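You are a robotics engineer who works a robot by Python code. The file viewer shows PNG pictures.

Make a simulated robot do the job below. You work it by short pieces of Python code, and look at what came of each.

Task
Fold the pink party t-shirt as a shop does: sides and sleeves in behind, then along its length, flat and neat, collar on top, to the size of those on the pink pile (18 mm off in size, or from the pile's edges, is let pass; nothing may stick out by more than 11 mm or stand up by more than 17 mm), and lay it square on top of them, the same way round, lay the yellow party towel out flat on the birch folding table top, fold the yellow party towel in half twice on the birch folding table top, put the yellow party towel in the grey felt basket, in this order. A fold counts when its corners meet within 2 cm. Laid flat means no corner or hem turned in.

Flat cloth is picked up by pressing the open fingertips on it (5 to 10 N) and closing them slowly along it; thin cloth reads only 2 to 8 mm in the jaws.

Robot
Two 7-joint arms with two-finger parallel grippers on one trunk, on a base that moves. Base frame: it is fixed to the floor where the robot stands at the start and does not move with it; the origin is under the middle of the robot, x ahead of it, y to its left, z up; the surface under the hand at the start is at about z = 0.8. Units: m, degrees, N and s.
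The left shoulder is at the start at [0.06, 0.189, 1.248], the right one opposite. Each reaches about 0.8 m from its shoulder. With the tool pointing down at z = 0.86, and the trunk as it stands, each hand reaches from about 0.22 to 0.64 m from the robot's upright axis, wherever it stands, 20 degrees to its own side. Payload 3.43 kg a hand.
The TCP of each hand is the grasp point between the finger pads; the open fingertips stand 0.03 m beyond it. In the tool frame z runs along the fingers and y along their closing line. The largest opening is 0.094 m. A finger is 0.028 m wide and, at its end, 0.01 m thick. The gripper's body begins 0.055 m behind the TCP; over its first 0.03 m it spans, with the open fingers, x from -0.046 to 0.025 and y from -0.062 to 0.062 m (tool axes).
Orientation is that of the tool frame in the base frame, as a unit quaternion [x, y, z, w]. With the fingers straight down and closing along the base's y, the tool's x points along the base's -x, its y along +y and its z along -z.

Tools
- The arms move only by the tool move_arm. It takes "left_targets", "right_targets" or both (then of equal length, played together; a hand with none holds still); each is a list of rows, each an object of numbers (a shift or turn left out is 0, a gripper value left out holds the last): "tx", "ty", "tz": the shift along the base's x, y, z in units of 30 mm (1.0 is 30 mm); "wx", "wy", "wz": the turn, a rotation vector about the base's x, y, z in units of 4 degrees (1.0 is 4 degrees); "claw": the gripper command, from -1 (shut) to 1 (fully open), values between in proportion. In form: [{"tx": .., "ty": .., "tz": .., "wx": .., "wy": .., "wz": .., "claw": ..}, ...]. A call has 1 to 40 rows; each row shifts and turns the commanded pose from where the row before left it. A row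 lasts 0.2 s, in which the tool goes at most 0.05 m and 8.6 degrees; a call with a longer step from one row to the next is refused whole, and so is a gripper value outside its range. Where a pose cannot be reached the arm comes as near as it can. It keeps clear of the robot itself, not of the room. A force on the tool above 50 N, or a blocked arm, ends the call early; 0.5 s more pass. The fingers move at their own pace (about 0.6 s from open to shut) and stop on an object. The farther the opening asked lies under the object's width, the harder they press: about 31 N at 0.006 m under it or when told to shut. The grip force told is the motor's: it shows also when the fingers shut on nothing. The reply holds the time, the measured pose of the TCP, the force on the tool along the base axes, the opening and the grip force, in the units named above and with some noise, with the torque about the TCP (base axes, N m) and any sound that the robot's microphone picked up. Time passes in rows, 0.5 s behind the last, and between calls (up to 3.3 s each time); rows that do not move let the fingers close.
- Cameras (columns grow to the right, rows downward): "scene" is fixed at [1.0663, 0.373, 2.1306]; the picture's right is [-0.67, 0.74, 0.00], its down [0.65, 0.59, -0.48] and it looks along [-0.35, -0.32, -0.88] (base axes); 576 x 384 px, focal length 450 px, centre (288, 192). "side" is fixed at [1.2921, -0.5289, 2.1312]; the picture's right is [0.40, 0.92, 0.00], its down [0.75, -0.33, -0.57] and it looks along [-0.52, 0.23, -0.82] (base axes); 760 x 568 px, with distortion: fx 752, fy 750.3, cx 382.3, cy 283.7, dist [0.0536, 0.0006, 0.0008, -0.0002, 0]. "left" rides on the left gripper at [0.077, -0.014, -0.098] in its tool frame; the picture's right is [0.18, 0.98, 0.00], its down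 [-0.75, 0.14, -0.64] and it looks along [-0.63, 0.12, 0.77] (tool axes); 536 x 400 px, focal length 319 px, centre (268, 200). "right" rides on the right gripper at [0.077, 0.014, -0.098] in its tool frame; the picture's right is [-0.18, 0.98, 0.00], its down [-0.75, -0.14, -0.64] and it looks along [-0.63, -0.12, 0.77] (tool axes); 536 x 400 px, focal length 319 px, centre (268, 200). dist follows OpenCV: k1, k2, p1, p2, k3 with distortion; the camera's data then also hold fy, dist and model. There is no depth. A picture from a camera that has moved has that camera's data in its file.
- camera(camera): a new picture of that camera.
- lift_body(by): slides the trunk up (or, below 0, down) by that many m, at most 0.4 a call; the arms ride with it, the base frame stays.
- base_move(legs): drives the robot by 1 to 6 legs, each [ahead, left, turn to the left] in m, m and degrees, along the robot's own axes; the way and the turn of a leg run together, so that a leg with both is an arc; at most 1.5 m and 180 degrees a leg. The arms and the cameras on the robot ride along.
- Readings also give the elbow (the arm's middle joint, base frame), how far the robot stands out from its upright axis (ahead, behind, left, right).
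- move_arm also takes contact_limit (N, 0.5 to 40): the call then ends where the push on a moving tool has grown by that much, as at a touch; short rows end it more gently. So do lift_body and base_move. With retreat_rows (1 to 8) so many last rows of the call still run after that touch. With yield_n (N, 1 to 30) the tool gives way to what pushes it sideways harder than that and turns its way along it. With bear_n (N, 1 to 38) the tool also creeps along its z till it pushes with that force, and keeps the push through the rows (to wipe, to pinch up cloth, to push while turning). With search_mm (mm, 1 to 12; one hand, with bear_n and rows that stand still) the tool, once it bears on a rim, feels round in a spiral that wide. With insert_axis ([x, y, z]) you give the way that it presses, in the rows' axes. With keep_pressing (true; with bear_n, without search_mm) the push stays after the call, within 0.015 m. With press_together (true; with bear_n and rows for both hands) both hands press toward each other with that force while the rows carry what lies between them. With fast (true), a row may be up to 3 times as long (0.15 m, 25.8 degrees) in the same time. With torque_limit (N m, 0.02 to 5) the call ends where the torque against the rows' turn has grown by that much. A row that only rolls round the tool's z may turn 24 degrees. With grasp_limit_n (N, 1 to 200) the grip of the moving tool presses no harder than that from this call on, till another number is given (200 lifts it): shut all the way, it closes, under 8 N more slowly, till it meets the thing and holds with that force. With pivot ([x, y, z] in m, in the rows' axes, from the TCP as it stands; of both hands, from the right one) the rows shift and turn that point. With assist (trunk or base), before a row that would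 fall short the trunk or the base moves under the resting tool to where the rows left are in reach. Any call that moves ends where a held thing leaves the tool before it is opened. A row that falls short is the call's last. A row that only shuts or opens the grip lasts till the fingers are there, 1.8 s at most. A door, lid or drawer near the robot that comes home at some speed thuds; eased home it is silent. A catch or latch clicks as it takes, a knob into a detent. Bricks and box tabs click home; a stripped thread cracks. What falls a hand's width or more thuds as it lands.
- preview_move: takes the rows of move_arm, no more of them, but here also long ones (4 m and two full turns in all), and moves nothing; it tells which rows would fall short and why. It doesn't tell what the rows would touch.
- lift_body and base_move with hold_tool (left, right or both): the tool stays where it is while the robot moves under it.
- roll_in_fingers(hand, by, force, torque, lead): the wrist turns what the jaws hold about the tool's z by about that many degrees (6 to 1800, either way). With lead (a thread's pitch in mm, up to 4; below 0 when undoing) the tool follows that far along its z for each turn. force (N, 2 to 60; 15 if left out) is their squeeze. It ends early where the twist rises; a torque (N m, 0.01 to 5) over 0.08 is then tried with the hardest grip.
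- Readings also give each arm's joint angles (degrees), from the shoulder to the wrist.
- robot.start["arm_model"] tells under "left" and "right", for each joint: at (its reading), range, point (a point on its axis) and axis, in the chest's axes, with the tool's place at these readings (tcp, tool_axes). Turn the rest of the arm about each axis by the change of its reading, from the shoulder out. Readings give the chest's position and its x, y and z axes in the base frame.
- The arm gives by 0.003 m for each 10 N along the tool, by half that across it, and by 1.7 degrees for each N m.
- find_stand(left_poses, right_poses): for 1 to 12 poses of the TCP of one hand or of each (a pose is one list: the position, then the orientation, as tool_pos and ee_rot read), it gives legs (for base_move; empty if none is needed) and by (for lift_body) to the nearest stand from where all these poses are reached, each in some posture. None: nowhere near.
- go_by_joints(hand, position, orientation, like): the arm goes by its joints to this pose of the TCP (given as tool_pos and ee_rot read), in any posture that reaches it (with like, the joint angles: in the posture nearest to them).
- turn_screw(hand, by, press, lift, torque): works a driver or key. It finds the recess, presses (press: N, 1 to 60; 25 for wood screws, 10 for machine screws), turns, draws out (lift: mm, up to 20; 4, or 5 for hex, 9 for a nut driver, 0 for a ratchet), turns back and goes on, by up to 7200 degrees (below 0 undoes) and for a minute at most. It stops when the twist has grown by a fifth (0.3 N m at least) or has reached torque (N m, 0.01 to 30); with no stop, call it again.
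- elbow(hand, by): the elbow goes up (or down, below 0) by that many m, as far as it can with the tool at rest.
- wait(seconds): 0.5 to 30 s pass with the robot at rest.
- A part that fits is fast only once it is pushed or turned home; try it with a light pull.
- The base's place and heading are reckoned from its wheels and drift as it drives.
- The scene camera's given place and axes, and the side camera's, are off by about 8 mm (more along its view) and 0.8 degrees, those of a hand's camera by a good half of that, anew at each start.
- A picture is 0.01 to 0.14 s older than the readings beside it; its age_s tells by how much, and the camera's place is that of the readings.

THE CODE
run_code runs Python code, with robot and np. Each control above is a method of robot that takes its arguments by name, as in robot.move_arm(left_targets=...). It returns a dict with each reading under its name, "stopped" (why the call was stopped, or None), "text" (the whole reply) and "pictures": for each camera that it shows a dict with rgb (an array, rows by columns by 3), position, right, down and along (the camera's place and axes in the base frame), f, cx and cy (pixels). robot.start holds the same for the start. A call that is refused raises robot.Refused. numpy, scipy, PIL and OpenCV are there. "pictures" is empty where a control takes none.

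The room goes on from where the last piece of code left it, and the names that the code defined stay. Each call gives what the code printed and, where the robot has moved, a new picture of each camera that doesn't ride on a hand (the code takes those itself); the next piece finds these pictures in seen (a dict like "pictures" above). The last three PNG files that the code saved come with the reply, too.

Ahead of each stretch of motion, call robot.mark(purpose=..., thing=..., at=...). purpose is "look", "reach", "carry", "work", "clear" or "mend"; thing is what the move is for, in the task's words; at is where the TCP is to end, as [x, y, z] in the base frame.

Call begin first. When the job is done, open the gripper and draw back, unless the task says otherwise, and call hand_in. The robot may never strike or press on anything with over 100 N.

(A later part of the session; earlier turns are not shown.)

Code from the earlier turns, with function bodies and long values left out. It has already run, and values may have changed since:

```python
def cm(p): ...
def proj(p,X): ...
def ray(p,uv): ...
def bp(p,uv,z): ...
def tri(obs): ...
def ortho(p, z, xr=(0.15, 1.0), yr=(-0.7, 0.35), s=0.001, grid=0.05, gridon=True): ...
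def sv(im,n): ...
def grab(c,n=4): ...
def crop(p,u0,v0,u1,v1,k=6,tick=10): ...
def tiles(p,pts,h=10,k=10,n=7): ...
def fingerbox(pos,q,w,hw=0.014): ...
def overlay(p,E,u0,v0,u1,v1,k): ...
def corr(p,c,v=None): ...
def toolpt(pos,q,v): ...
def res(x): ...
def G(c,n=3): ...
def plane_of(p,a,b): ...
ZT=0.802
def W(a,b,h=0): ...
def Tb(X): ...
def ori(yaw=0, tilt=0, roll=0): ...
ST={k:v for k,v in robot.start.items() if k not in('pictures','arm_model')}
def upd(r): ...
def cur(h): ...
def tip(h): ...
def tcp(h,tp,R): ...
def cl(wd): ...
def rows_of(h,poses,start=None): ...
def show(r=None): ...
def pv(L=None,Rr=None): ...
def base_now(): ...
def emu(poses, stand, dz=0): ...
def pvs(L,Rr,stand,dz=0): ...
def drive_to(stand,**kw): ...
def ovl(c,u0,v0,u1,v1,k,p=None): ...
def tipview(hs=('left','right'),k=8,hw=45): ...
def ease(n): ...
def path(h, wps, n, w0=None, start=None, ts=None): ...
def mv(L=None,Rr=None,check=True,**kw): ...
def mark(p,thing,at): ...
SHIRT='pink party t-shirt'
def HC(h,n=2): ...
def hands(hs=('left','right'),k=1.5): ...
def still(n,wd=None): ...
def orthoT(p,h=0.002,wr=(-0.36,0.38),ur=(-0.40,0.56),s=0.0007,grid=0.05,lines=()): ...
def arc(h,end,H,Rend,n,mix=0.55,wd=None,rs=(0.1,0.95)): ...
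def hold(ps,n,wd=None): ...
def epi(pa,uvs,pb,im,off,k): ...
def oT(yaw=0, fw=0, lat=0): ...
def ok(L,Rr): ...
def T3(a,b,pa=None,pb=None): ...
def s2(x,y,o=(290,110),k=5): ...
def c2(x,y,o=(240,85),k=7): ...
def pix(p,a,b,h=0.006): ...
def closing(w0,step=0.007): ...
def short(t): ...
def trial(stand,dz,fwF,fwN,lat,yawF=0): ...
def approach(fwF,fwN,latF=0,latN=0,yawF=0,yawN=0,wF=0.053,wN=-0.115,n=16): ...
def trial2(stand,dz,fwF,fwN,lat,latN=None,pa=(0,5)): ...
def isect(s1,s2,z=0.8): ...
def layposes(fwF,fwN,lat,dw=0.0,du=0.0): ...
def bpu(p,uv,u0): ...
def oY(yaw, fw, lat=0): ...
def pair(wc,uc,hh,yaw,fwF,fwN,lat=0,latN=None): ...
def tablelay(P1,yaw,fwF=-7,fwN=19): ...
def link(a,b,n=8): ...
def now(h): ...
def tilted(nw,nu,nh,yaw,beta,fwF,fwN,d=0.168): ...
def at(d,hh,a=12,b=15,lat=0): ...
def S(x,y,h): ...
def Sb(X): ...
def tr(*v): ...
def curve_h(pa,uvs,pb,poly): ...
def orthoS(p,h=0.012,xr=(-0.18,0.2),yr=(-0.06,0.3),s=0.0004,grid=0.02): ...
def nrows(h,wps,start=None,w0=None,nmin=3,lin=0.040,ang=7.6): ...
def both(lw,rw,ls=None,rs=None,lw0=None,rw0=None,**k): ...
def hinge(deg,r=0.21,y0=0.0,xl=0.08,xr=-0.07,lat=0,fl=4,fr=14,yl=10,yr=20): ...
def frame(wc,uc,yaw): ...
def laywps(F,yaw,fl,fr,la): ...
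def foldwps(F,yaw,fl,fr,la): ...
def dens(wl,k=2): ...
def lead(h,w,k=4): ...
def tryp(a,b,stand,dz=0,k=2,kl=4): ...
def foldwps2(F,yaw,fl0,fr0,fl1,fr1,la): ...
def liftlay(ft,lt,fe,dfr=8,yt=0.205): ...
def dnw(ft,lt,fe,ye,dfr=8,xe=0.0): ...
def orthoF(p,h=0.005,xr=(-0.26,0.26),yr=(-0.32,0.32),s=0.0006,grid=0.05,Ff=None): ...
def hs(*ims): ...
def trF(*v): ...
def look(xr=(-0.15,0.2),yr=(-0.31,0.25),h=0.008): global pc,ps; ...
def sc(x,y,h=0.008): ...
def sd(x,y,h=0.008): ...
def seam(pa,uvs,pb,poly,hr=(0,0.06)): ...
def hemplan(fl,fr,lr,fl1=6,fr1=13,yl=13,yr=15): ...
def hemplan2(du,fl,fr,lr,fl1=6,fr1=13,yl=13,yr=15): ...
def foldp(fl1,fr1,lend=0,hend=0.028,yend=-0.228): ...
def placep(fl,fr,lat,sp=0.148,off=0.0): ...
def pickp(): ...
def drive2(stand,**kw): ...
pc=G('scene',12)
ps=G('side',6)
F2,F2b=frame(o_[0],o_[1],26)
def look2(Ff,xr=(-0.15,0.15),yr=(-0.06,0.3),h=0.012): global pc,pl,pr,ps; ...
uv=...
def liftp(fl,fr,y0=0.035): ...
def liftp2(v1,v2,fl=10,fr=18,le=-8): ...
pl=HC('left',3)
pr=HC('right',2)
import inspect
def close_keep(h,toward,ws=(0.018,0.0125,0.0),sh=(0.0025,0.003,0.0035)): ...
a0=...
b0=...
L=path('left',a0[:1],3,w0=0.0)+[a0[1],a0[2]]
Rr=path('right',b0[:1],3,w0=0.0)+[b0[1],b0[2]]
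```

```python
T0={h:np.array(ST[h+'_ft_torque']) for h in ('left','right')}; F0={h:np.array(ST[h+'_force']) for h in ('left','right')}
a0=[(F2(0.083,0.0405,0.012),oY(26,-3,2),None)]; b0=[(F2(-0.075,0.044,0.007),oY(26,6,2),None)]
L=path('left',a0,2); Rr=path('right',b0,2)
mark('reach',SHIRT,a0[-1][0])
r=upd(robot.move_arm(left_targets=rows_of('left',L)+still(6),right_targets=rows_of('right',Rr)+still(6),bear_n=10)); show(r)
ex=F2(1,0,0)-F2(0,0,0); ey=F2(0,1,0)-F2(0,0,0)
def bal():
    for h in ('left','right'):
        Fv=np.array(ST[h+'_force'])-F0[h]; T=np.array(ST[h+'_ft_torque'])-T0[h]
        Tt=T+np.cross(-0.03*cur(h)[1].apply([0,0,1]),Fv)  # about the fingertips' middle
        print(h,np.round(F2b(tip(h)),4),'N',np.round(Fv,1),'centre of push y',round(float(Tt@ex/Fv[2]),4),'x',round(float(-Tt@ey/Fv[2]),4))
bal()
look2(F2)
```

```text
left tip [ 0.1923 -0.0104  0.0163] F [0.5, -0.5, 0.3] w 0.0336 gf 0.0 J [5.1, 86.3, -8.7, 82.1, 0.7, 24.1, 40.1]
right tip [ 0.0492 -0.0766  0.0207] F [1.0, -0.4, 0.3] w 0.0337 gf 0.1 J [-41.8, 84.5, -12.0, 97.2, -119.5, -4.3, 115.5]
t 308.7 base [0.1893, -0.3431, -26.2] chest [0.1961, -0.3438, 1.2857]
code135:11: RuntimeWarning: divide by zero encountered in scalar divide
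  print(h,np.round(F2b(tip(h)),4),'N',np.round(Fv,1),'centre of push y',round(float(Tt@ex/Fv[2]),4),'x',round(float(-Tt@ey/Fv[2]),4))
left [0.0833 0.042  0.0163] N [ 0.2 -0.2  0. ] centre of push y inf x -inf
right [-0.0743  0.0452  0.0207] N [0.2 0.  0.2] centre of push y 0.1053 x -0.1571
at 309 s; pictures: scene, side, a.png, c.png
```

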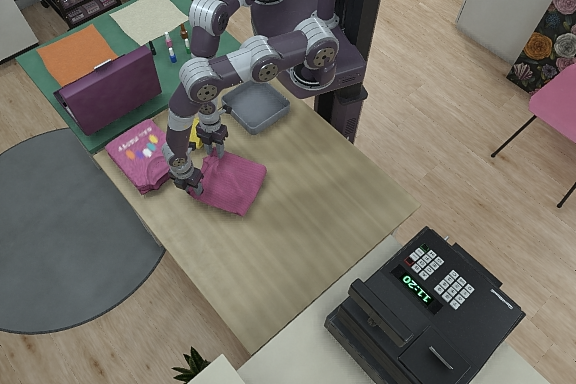

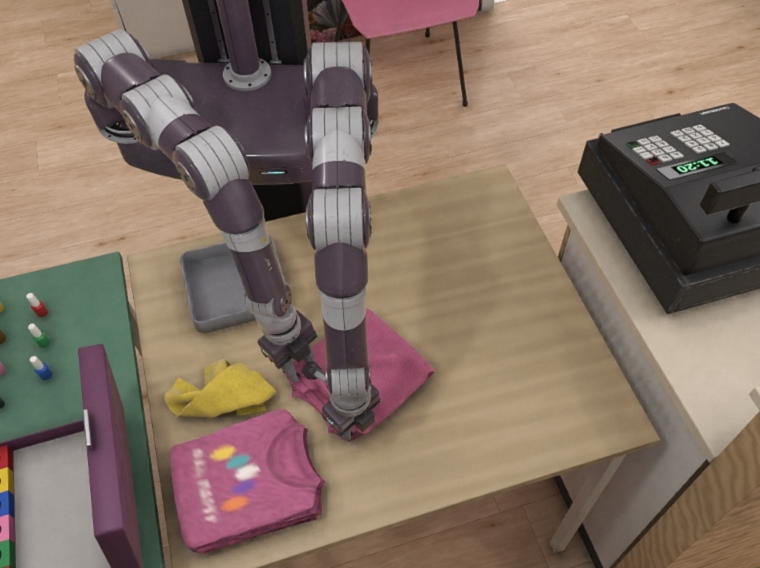

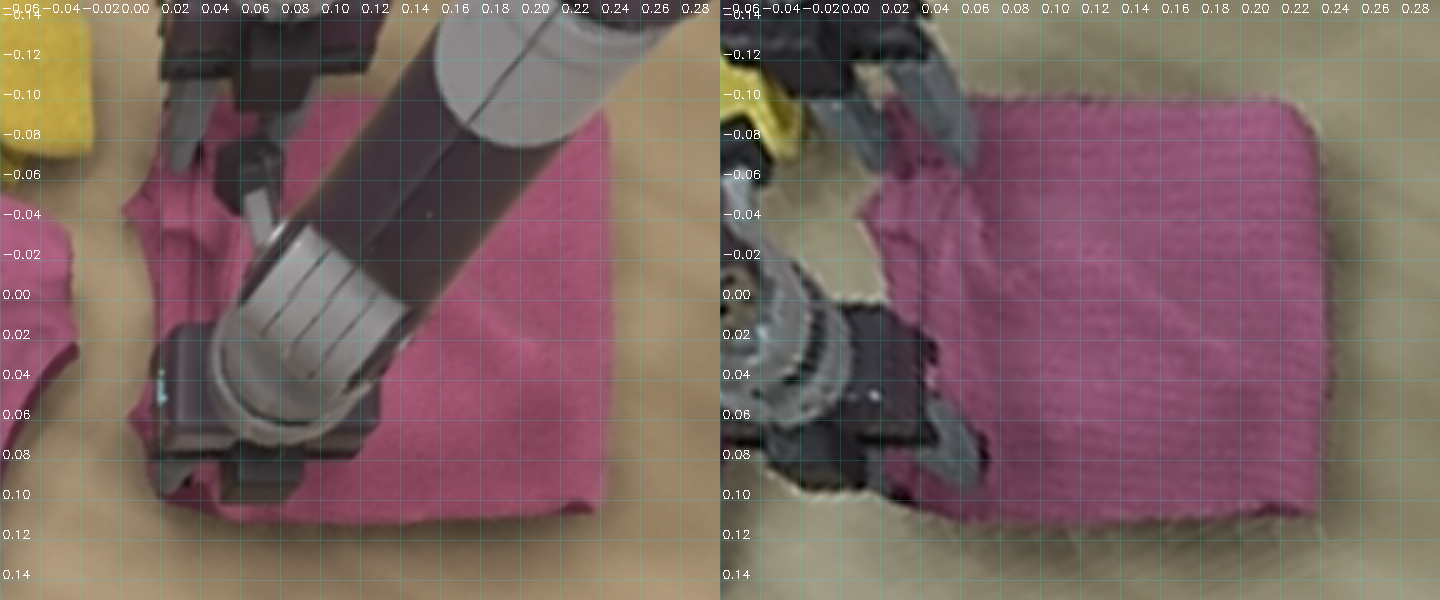

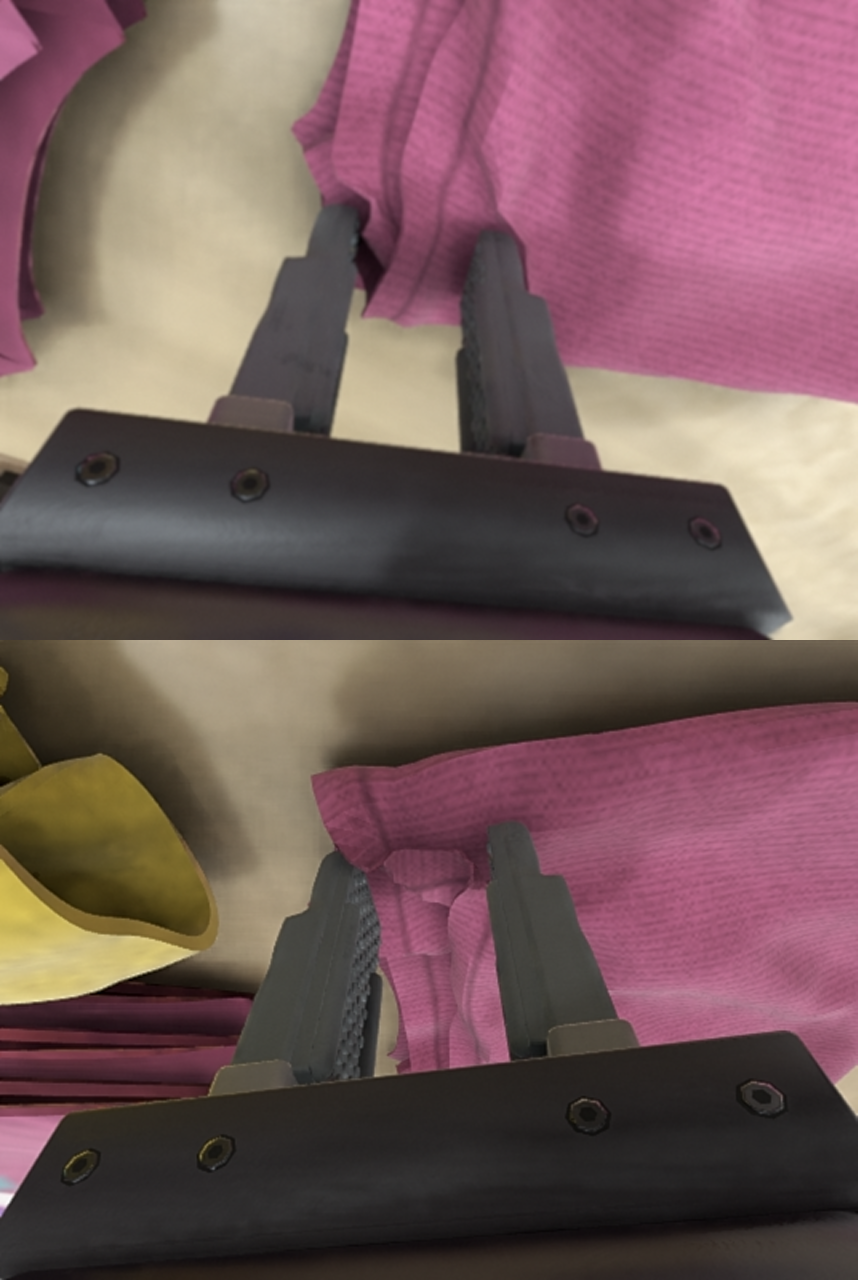

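```python
print(r['text'])
print(ok(path('left',a0,2),path('right',b0,2)))
b1=[(F2(-0.075,0.044,0.005),oY(26,8,3),None)]
print(ok(path('left',a0,2),path('right',b1,2)))
b1=[(F2(-0.075,0.044,0.005),oY(26,10,2),None)]
print(ok(path('left',a0,2),path('right',b1,2)))
b1=[(F2(-0.075,0.044,0.005),oY(26,5,2),None)]
print(ok(path('left',a0,2),path('right',b1,2)))
```

```text
time_s: 308.7
left_tool_pos: [0.7359, -0.362, 0.8482]
left_ee_rot: [-0.167, 0.985, 0.016, -0.032]
left_force: [0.5, -0.5, 0.3]
left_ft_torque: [0.05, 0.07, 0.0]
left_grip_width: 0.0336
left_gripper_force: 0.0
left_joint angles: [5.1, 86.3, -8.7, 82.1, 0.7, 24.1, 40.1]
left_elbow: [0.6291, -0.3199, 1.296]
right_tool_pos: [0.5771, -0.414, 0.8523]
right_ee_rot: [-0.168, 0.983, 0.04, 0.067]
right_force: [1.0, -0.4, 0.3]
right_ft_torque: [0.07, 0.13, 0.01]
right_grip_width: 0.0337
right_gripper_force: 0.1
right_joint angles: [-41.8, 84.5, -12.0, 97.2, -119.5, -4.3, 115.5]
right_elbow: [0.4702, -0.4558, 1.3158]
right hand out of reach, approached as far as the arm can: row 1 (row 1: the arm can't take that pose from this posture; short by 0.007 m and 1.0 degrees)
left joints allow a turn about the tool's z of: [210.0, -130.0]
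right joints allow a turn about the tool's z of: [70.0, -330.0]
trunk travel left (down, up): [-0.858, 0.132]
robot x, y, heading: [0.1893, -0.3431, -26.2]
stands out: [0.55, 0.26, 0.28, 0.28]
chest position: [0.1961, -0.3438, 1.2857]
chest axes: [[0.8939, -0.4482, -0.0024], [0.4482, 0.8939, -0.0013], [0.0027, 0.0001, 1.0]]
(True, 'every row is in reach')
(True, 'every row is in reach')
(True, 'every row is in reach')
(True, 'every row is in reach')
at 309 s; pictures: scene, side
```

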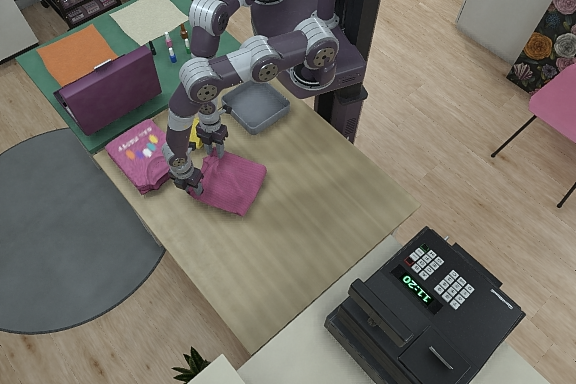

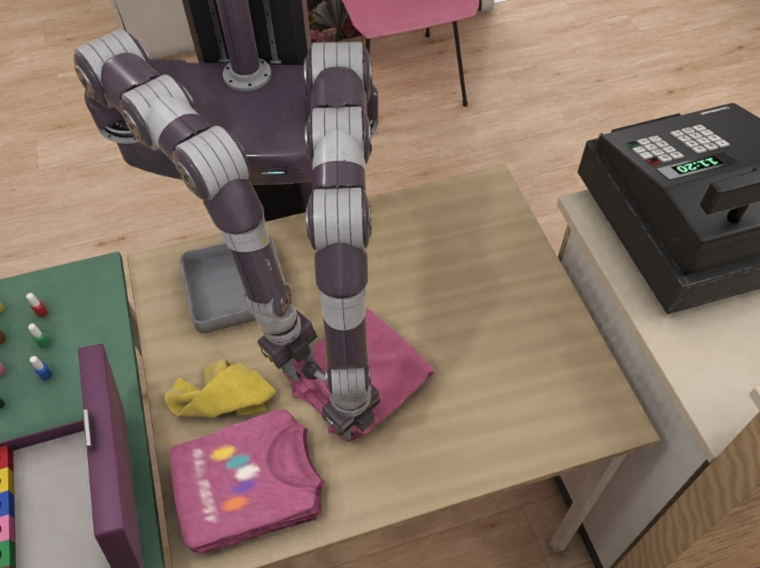

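```python
print([j['range'] for j in robot.start['arm_model']['right']['joints']] if 'joints' in robot.start['arm_model']['right'] else robot.start['arm_model']['right'])
a0=[(F2(0.083,0.0405,0.009),oY(26,-3,2),None)]; b0=[(F2(-0.075,0.044,0.004),oY(26,4.5,2.5),None)]
L=path('left',a0,3); Rr=path('right',b0,3)
mv(L,Rr); bal()
```

```text
{'at': [36.26, 5.96, 33.05, 122.43, 0.12, 19.1, -36.24], 'range': [[-129.0, 129.0], [-18.0, 155.0], [-26.0, 95.0], [2.0, 147.0], [-164.0, 164.0], [-115.0, 55.0], [-172.0, 172.0]], 'point': [[0.0589, -0.1877, -0.0994], [0.0588, -0.1876, 0.0006], [0.0719, -0.1972, 0.1586], [0.1741, -0.2721, 0.2603], [0.2229, -0.3079, 0.1893], [0.2703, -0.3427, 0.015], [0.2698, -0.3424, -0.055]], 'axis': [[0.001, -0.001, -1.0], [0.5915, 0.8063, -0.0002], [0.5915, 0.8063, -0.0002], [0.5915, 0.8063, -0.0002], [0.2575, -0.1892, -0.9476], [0.5931, 0.8051, 0.0004], [-0.0063, 0.0052, -1.0]], 'slides': [False, False, False, False, False, False, False], 'tcp': [0.269, -0.3417, -0.1899], 'tool_axes': [[-1.0, 0.0024, 0.0063], [0.0024, 1.0, 0.0052], [-0.0063, 0.0052, -1.0]]}
left tip [ 0.1923 -0.0123  0.0099] F [0.8, 0.4, 2.2] w 0.0337 gf 0.2 J [5.0, 87.4, -8.5, 81.1, 1.3, 23.5, 40.1]
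right tip [ 0.0485 -0.0775  0.0045] F [1.4, -0.3, 1.7] w 0.0337 gf 0.3 J [-42.0, 88.3, -12.8, 91.5, -160.2, -8.9, 156.1]
t 309.6 base [0.1893, -0.3431, -26.2] chest [0.1954, -0.3436, 1.2858]
left [0.0824 0.0403 0.0099] N [0.5 0.7 1.9] centre of push y 0.033 x -0.017
right [-0.0753  0.0447  0.0045] N [0.6 0.1 1.6] centre of push y 0.0879 x -0.0358
at 310 s; pictures: scene, side
```

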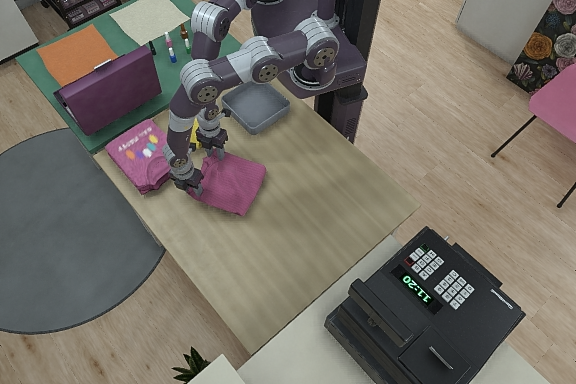

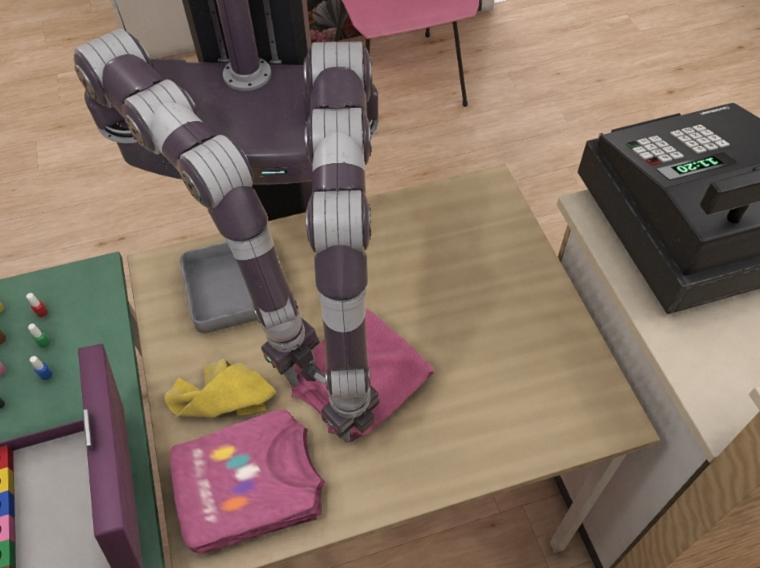

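```python
r=upd(robot.move_arm(left_targets=still(5),right_targets=still(5),bear_n=10)); show(r)
print([l for l in r['text'].split('\n') if 'reach' in l or 'press' in l or 'push' in l])
bal()
look2(F2)
```

```text
left tip [ 0.1925 -0.0122  0.0075] F [1.6, 1.2, 9.5] w 0.0339 gf 0.9 J [4.9, 88.1, -8.6, 80.1, 0.8, 24.0, 40.6]
right tip [ 0.0486 -0.077   0.0021] F [0.4, 0.4, 9.2] w 0.0337 gf 0.5 J [-42.0, 88.8, -12.7, 90.7, -159.7, -9.0, 155.6]
t 310.9 base [0.1893, -0.3431, -26.2] chest [0.1938, -0.3432, 1.2859]
[]
left [0.0827 0.0403 0.0075] N [1.3 1.5 9.2] centre of push y 0.0222 x -0.004
right [-0.0751  0.0452  0.0021] N [-0.4  0.8  9.1] centre of push y 0.0068 x -0.0041
at 311 s; pictures: scene, side, a.png, c.png
```

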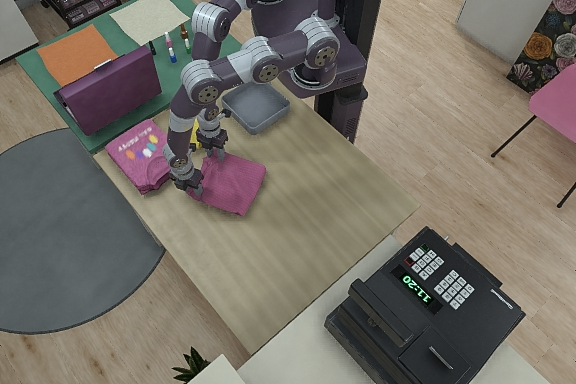

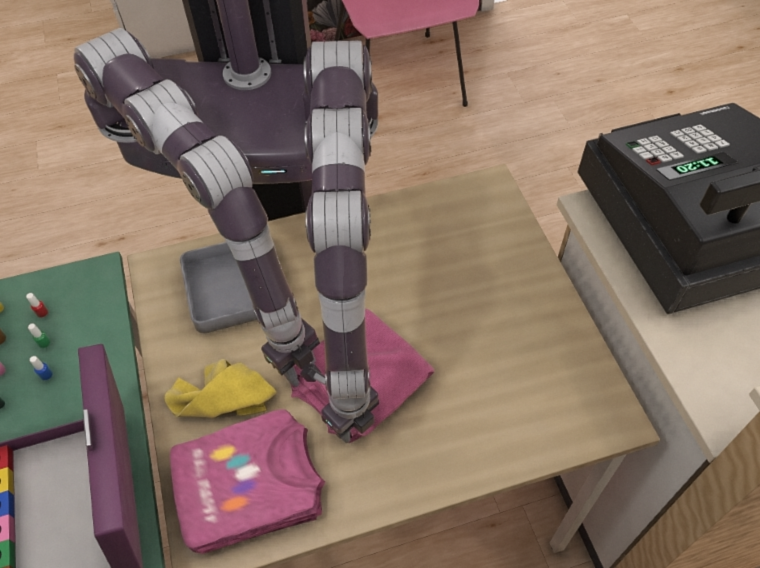

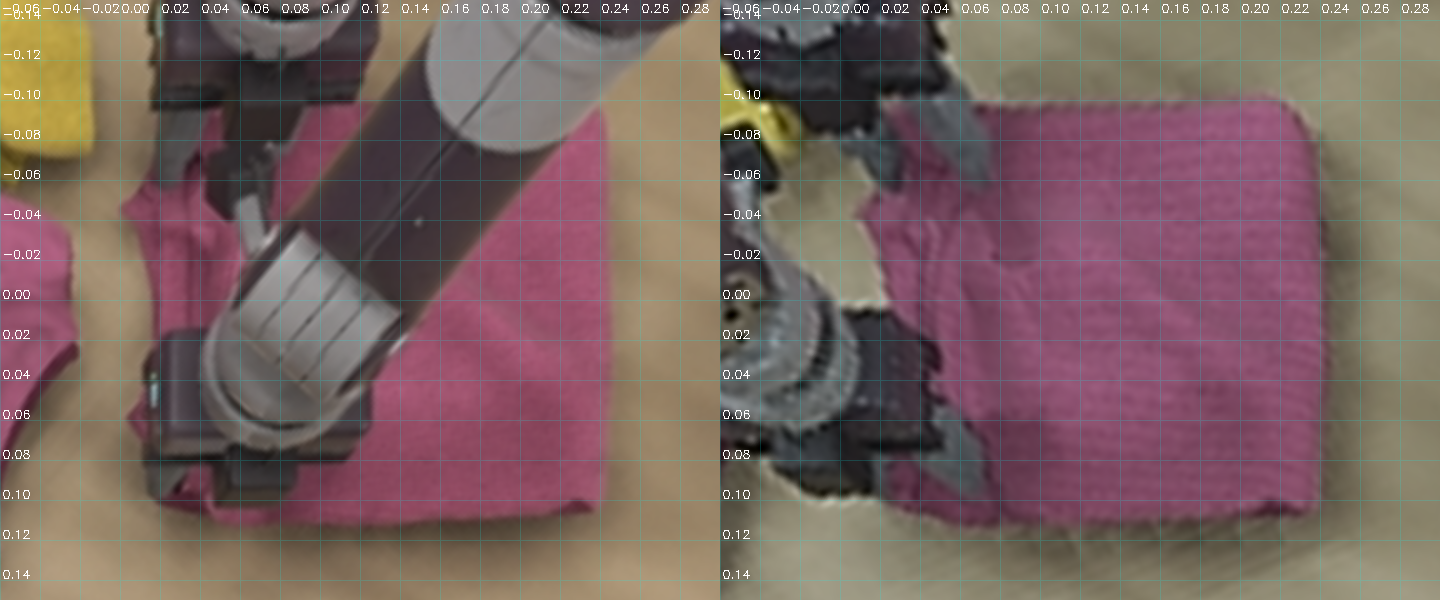

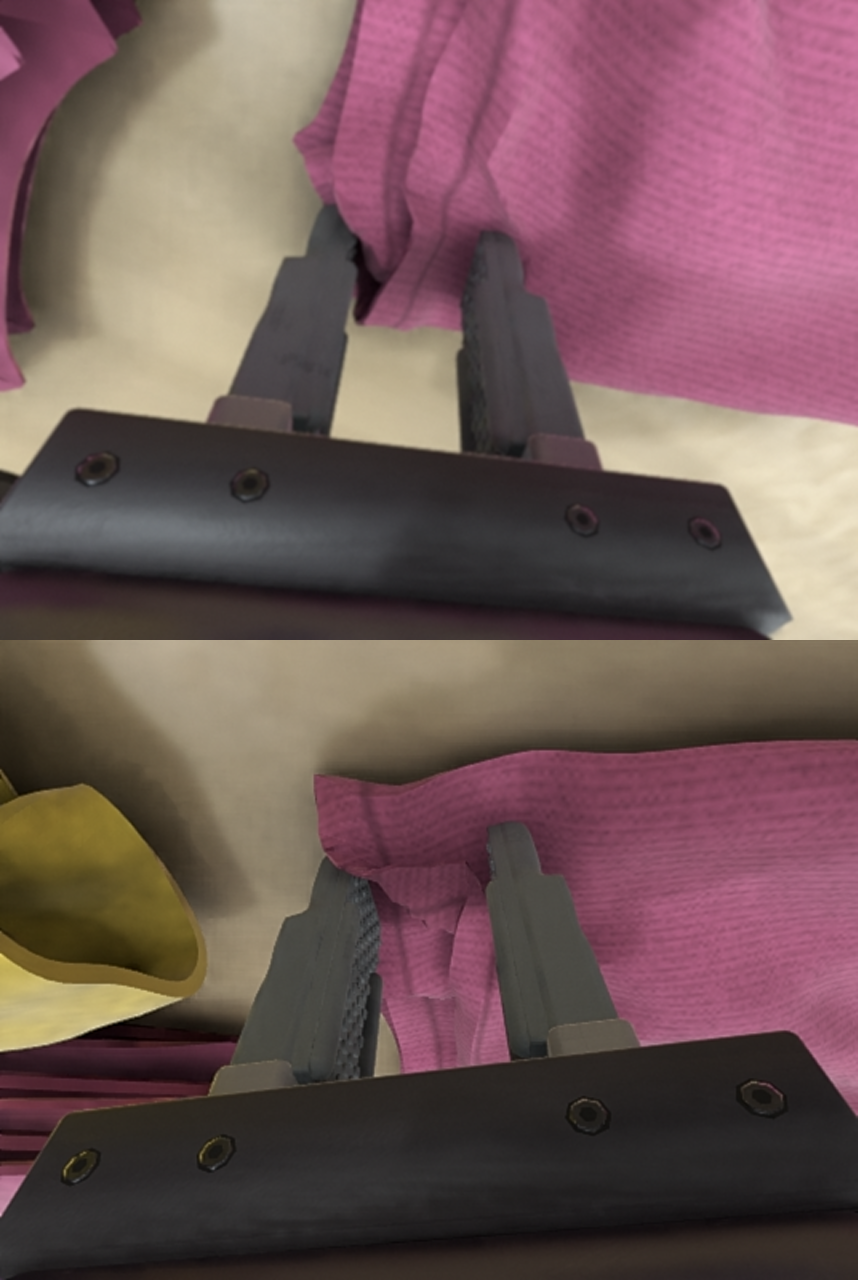

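```python
t0=F2b(tip('left'))
L=[(F2(t0[0],t0[1]-0.0003,t0[2]-0.001),oY(26,-3,5.5),None)]
r=upd(robot.move_arm(left_targets=rows_of('left',L)+still(3),right_targets=still(4),bear_n=10)); show(r)
bal()
```

```text
left tip [ 0.1925 -0.012   0.0071] F [0.9, 1.9, 10.2] w 0.0337 gf 0.6 J [3.5, 89.6, -9.3, 77.2, -4.9, 28.4, 46.8]
right tip [ 0.0488 -0.077   0.0021] F [0.0, 1.1, 9.7] w 0.0337 gf 0.3 J [-41.9, 88.8, -12.8, 90.6, -159.7, -9.1, 155.5]
t 311.9 base [0.1893, -0.3431, -26.2] chest [0.1938, -0.3432, 1.2857]
left [0.0827 0.0405 0.0071] N [0.6 2.2 9.9] centre of push y 0.0033 x -0.0058
right [-0.0749  0.045   0.0021] N [-0.8  1.5  9.6] centre of push y 0.006 x -0.0095
at 312 s; pictures: scene, side
```

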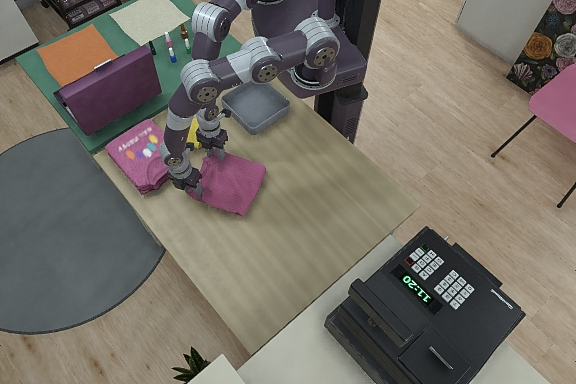

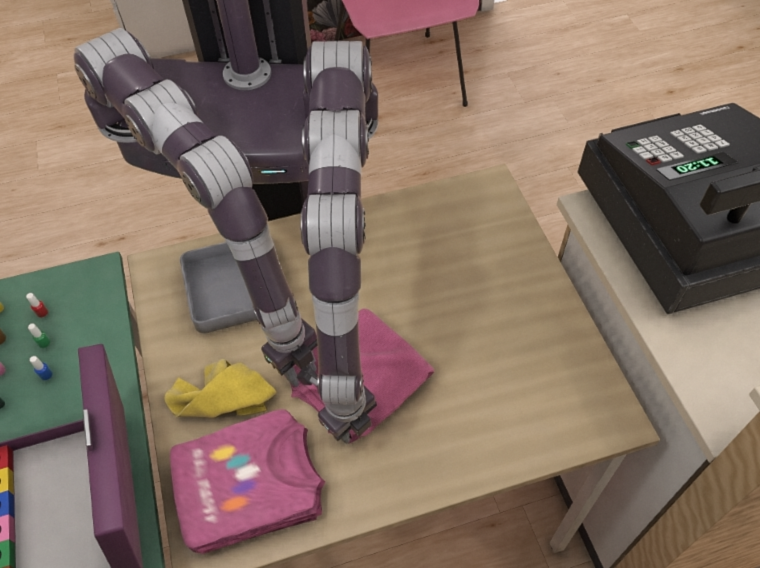

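```python
rows=still(1)+closing(0.034,0.0055)+still(2)
r=upd(robot.move_arm(left_targets=rows,right_targets=rows,bear_n=10)); show(r)
bal(); look2(F2)
```

```text
STOPPED stopped in row 3 (right hand): the held thing left the tool; the commanded pose is now the measured one
left tip [ 0.1925 -0.0128  0.0087] F [0.6, 0.2, 3.6] w 0.0223 gf 1.3 J [3.6, 89.1, -9.2, 77.7, -4.2, 28.3, 46.1]
right tip [ 0.0496 -0.0769  0.0033] F [0.1, -0.4, 4.8] w 0.0213 gf 2.1 J [-42.2, 88.4, -12.6, 91.0, -160.8, -8.7, 156.9]
t 313.4 base [0.1893, -0.3431, -26.2] chest [0.1946, -0.3437, 1.2853]
left [0.0824 0.0398 0.0087] N [0.3 0.5 3.3] centre of push y 0.0152 x -0.0174
right [-0.0741  0.0448  0.0033] N [-0.7  0.   4.7] centre of push y 0.0162 x -0.0075
at 313 s; pictures: scene, side, a.png, c.png
```

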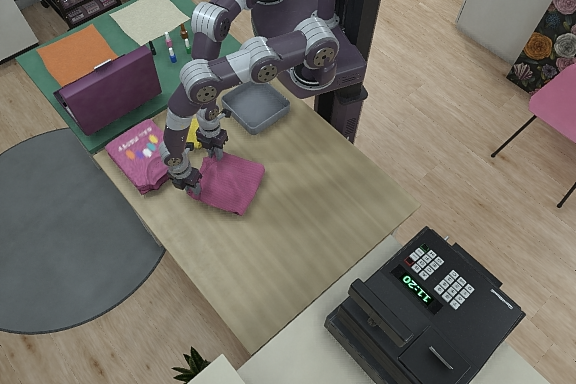

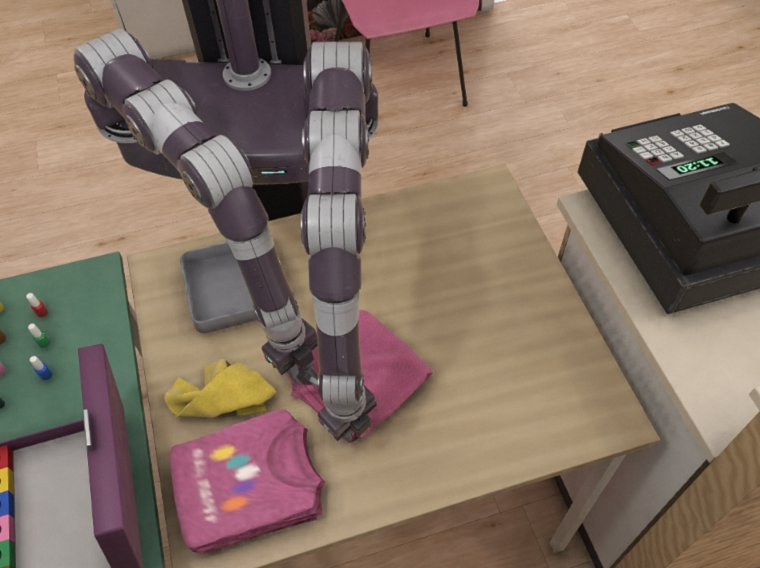

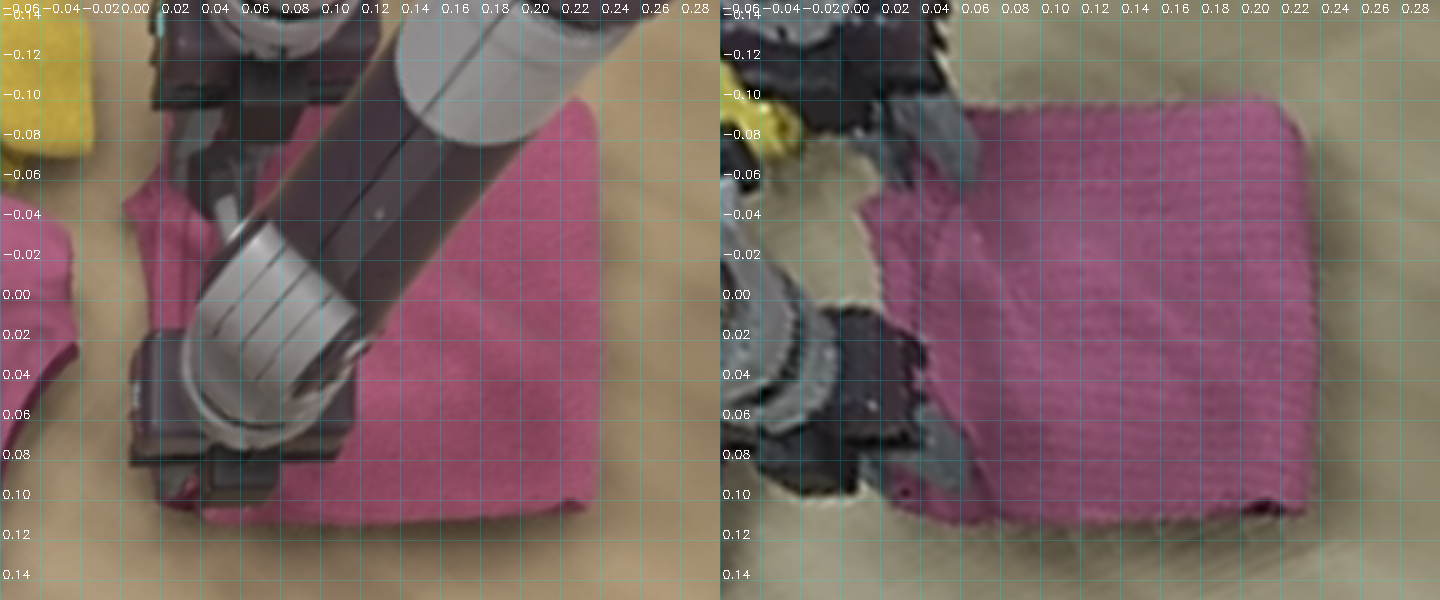

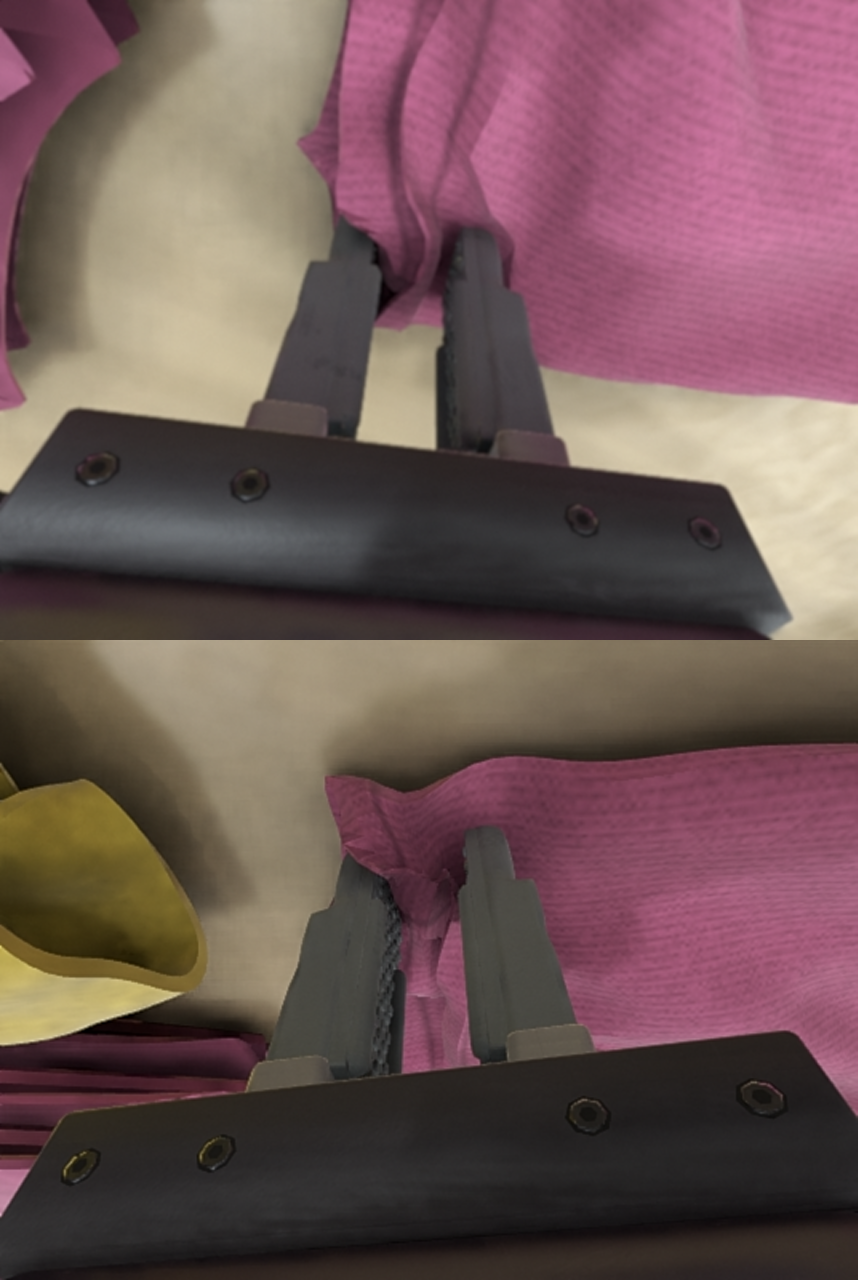

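```python
rows=still(4)+[dict(tx=0.0,claw=cl(0.017)),dict(tx=0.0,claw=cl(0.012)),dict(tx=0.0,claw=-1.0)]+still(2)
r=upd(robot.move_arm(left_targets=rows,right_targets=rows,bear_n=10)); show(r)
bal(); look2(F2)
```

```text
left tip [ 0.1924 -0.0122  0.0082] F [-0.1, 2.1, 10.1] w 0.0069 gf 12.5 J [3.5, 89.4, -9.2, 77.1, -4.6, 28.5, 46.6]
right tip [ 0.0501 -0.0759  0.0029] F [-0.3, 0.6, 9.8] w 0.0042 gf 31.1 J [-42.1, 88.8, -12.6, 90.3, -160.2, -9.0, 156.2]
t 320.6 base [0.1893, -0.3431, -26.2] chest [0.1932, -0.3431, 1.2858]
left [0.0825 0.0403 0.0082] N [-0.4  2.4  9.8] centre of push y 0.0035 x -0.008
right [-0.0732  0.0454  0.0029] N [-1.1  1.   9.7] centre of push y 0.011 x -0.0068
at 321 s; pictures: scene, side, a.png, c.png
```

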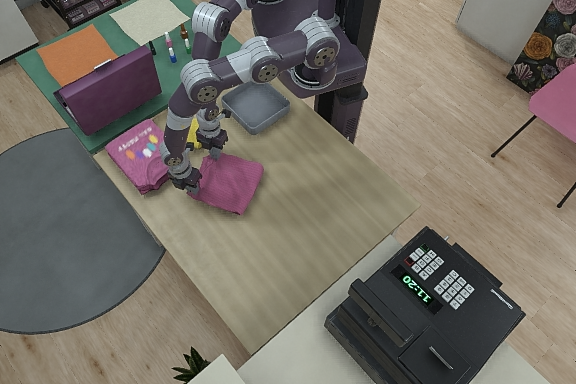

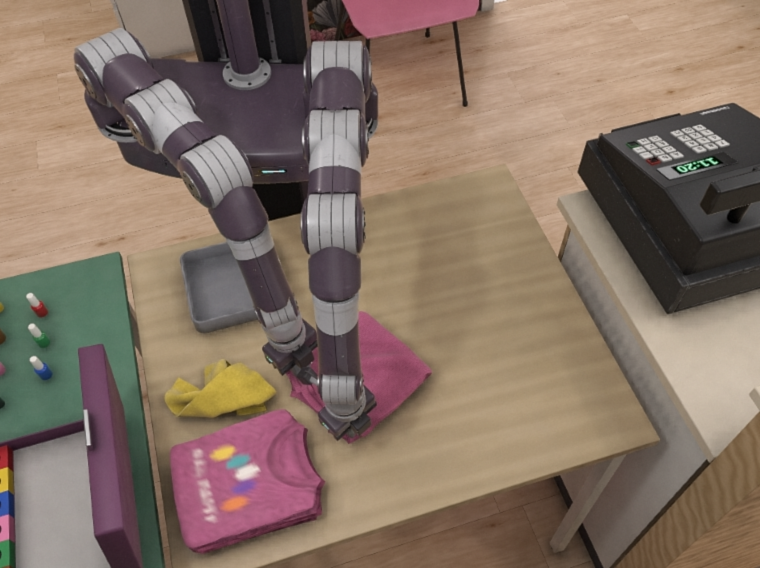

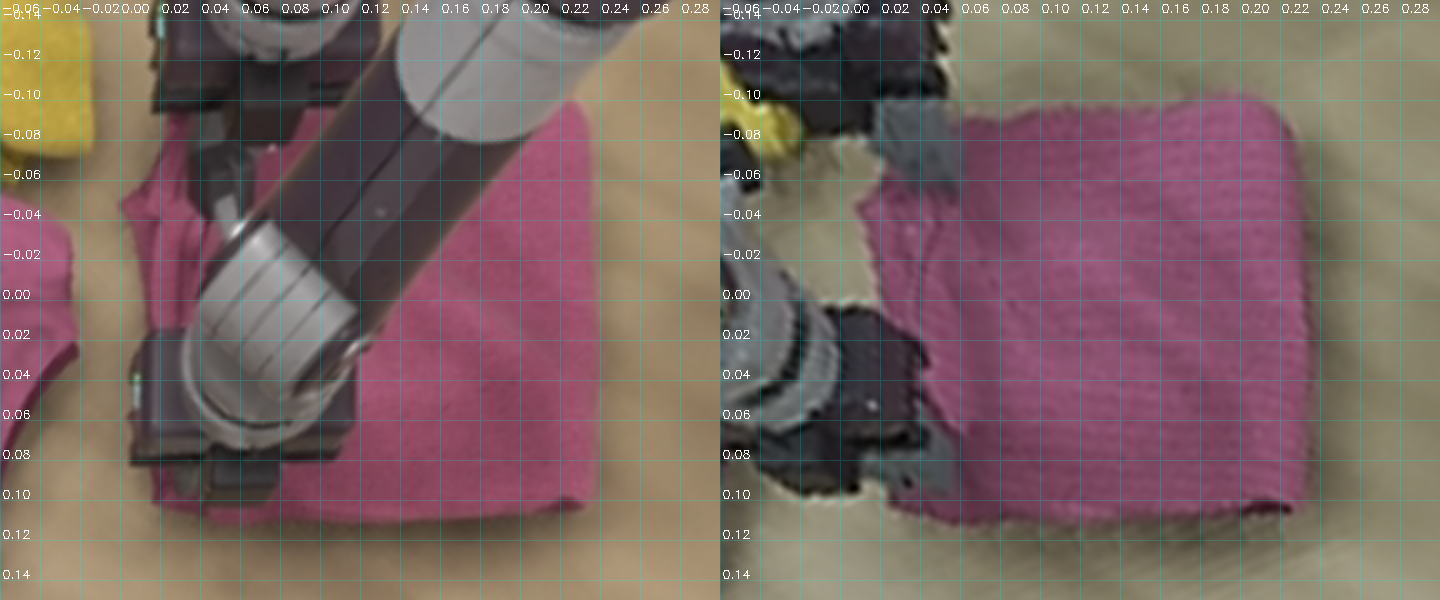

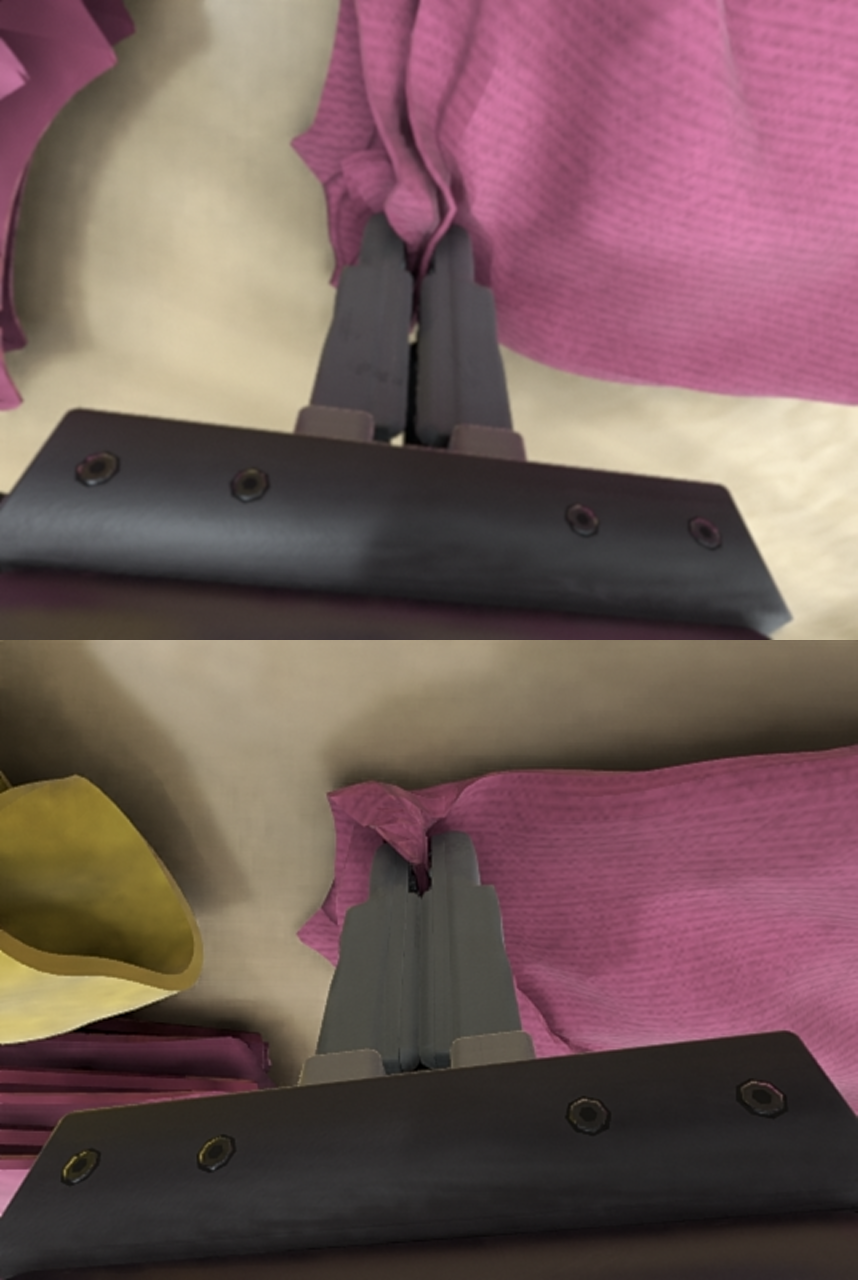

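```python
pl=HC('left',5); pr=HC('right',5); ps=G('side',6)
sv(hs(crop(pl,170,50,330,210,4),crop(pr,170,50,330,210,4)),'c.png')
sv(hs(crop(ps,280,355,380,455,9)),'a.png')
print(ST['text'])
```

```text
time_s: 320.6
left_tool_pos: [0.736, -0.3654, 0.84]
left_ee_rot: [-0.167, 0.984, 0.043, -0.032]
left_force: [-0.1, 2.1, 10.1]
left_mean force: [-0.05, 1.72, 9.94]
left_ft_torque: [0.12, 0.16, 0.01]
left_grip_width: 0.0069
left_gripper_force: 12.5
left_joint angles: [3.5, 89.4, -9.2, 77.1, -4.6, 28.5, 46.6]
left_elbow: [0.6259, -0.328, 1.281]
right_tool_pos: [0.5795, -0.4126, 0.8347]
right_ee_rot: [-0.172, 0.984, 0.03, 0.041]
right_force: [-0.3, 0.6, 9.8]
right_mean force: [-0.33, 0.37, 9.65]
right_ft_torque: [0.19, 0.21, 0.04]
right_grip_width: 0.0042
right_gripper_force: 31.1
right_joint angles: [-42.1, 88.8, -12.6, 90.3, -160.2, -9.0, 156.2]
right_elbow: [0.471, -0.4539, 1.2939]
left joints allow a turn about the tool's z of: [220.0, -120.0]
right joints allow a turn about the tool's z of: [10.0, -330.0]
trunk travel left (down, up): [-0.858, 0.132]
robot x, y, heading: [0.1893, -0.3431, -26.2]
stands out: [0.56, 0.26, 0.27, 0.28]
chest position: [0.1932, -0.3431, 1.2858]
chest axes: [[0.8939, -0.4482, -0.0002], [0.4482, 0.8939, -0.0008], [0.0005, 0.0006, 1.0]]
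at 321 s; pictures: c.png, a.png
```

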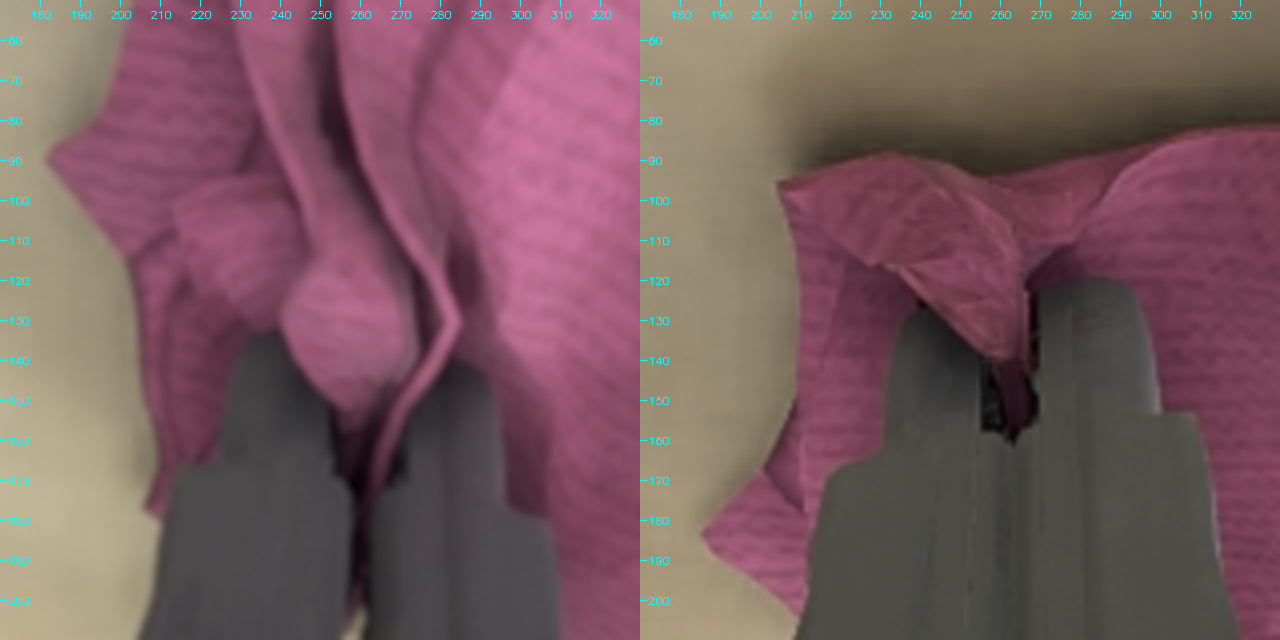

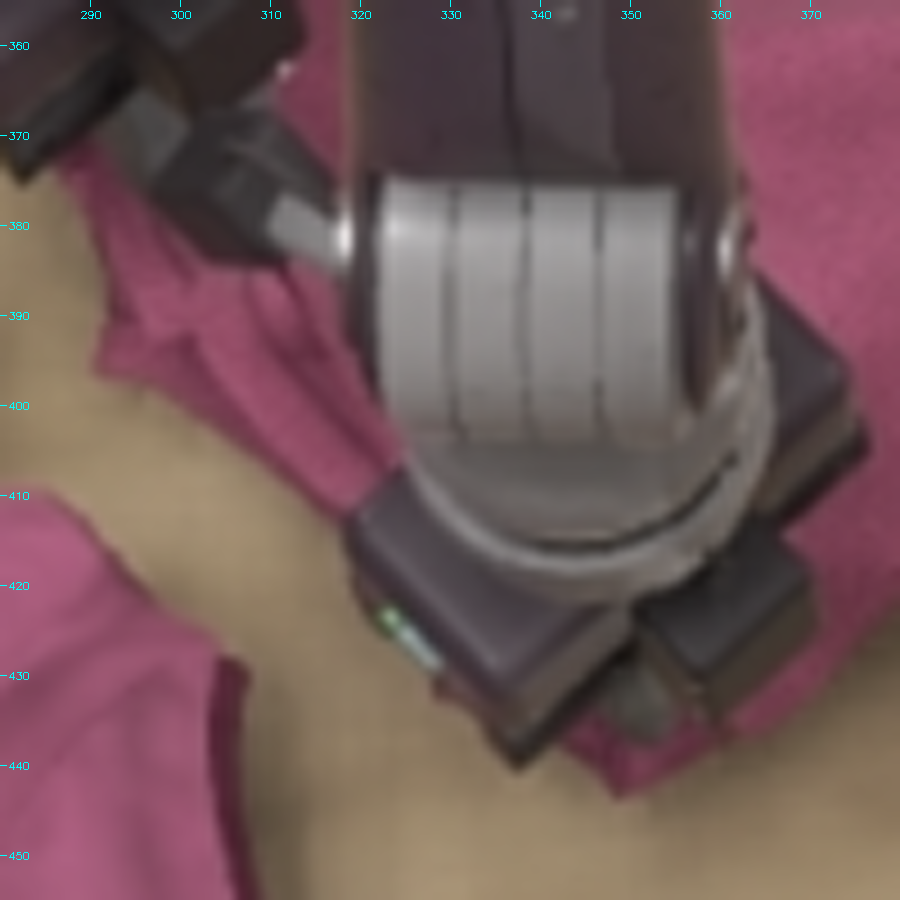

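```python
a0=[(F2(0.0825,0.047,0.031),oY(26,-3,5.5),0.0)]; b0=[(F2(-0.0735,0.052,0.026),oY(26,5,4.5),0.0)]
mark('carry',SHIRT,a0[-1][0])
L,Rr=both(a0,b0,lw0=0.0,rw0=0.0,lin=0.012)
mv(L,Rr)
look2(F2)
```

```text
left tip [ 0.1898 -0.0058  0.0263] F [0.7, -0.1, -0.1] w 0.0045 gf 31.1 J [4.3, 84.9, -8.3, 82.2, -4.6, 27.0, 45.8]
right tip [ 0.047  -0.0704  0.0222] F [1.1, -0.4, 0.3] w 0.0039 gf 31.6 J [-42.1, 85.0, -12.3, 93.7, -151.6, -10.0, 148.1]
t 321.9 base [0.1893, -0.3431, -26.2] chest [0.1958, -0.3436, 1.2854]
at 322 s; pictures: scene, side, a.png, c.png
```

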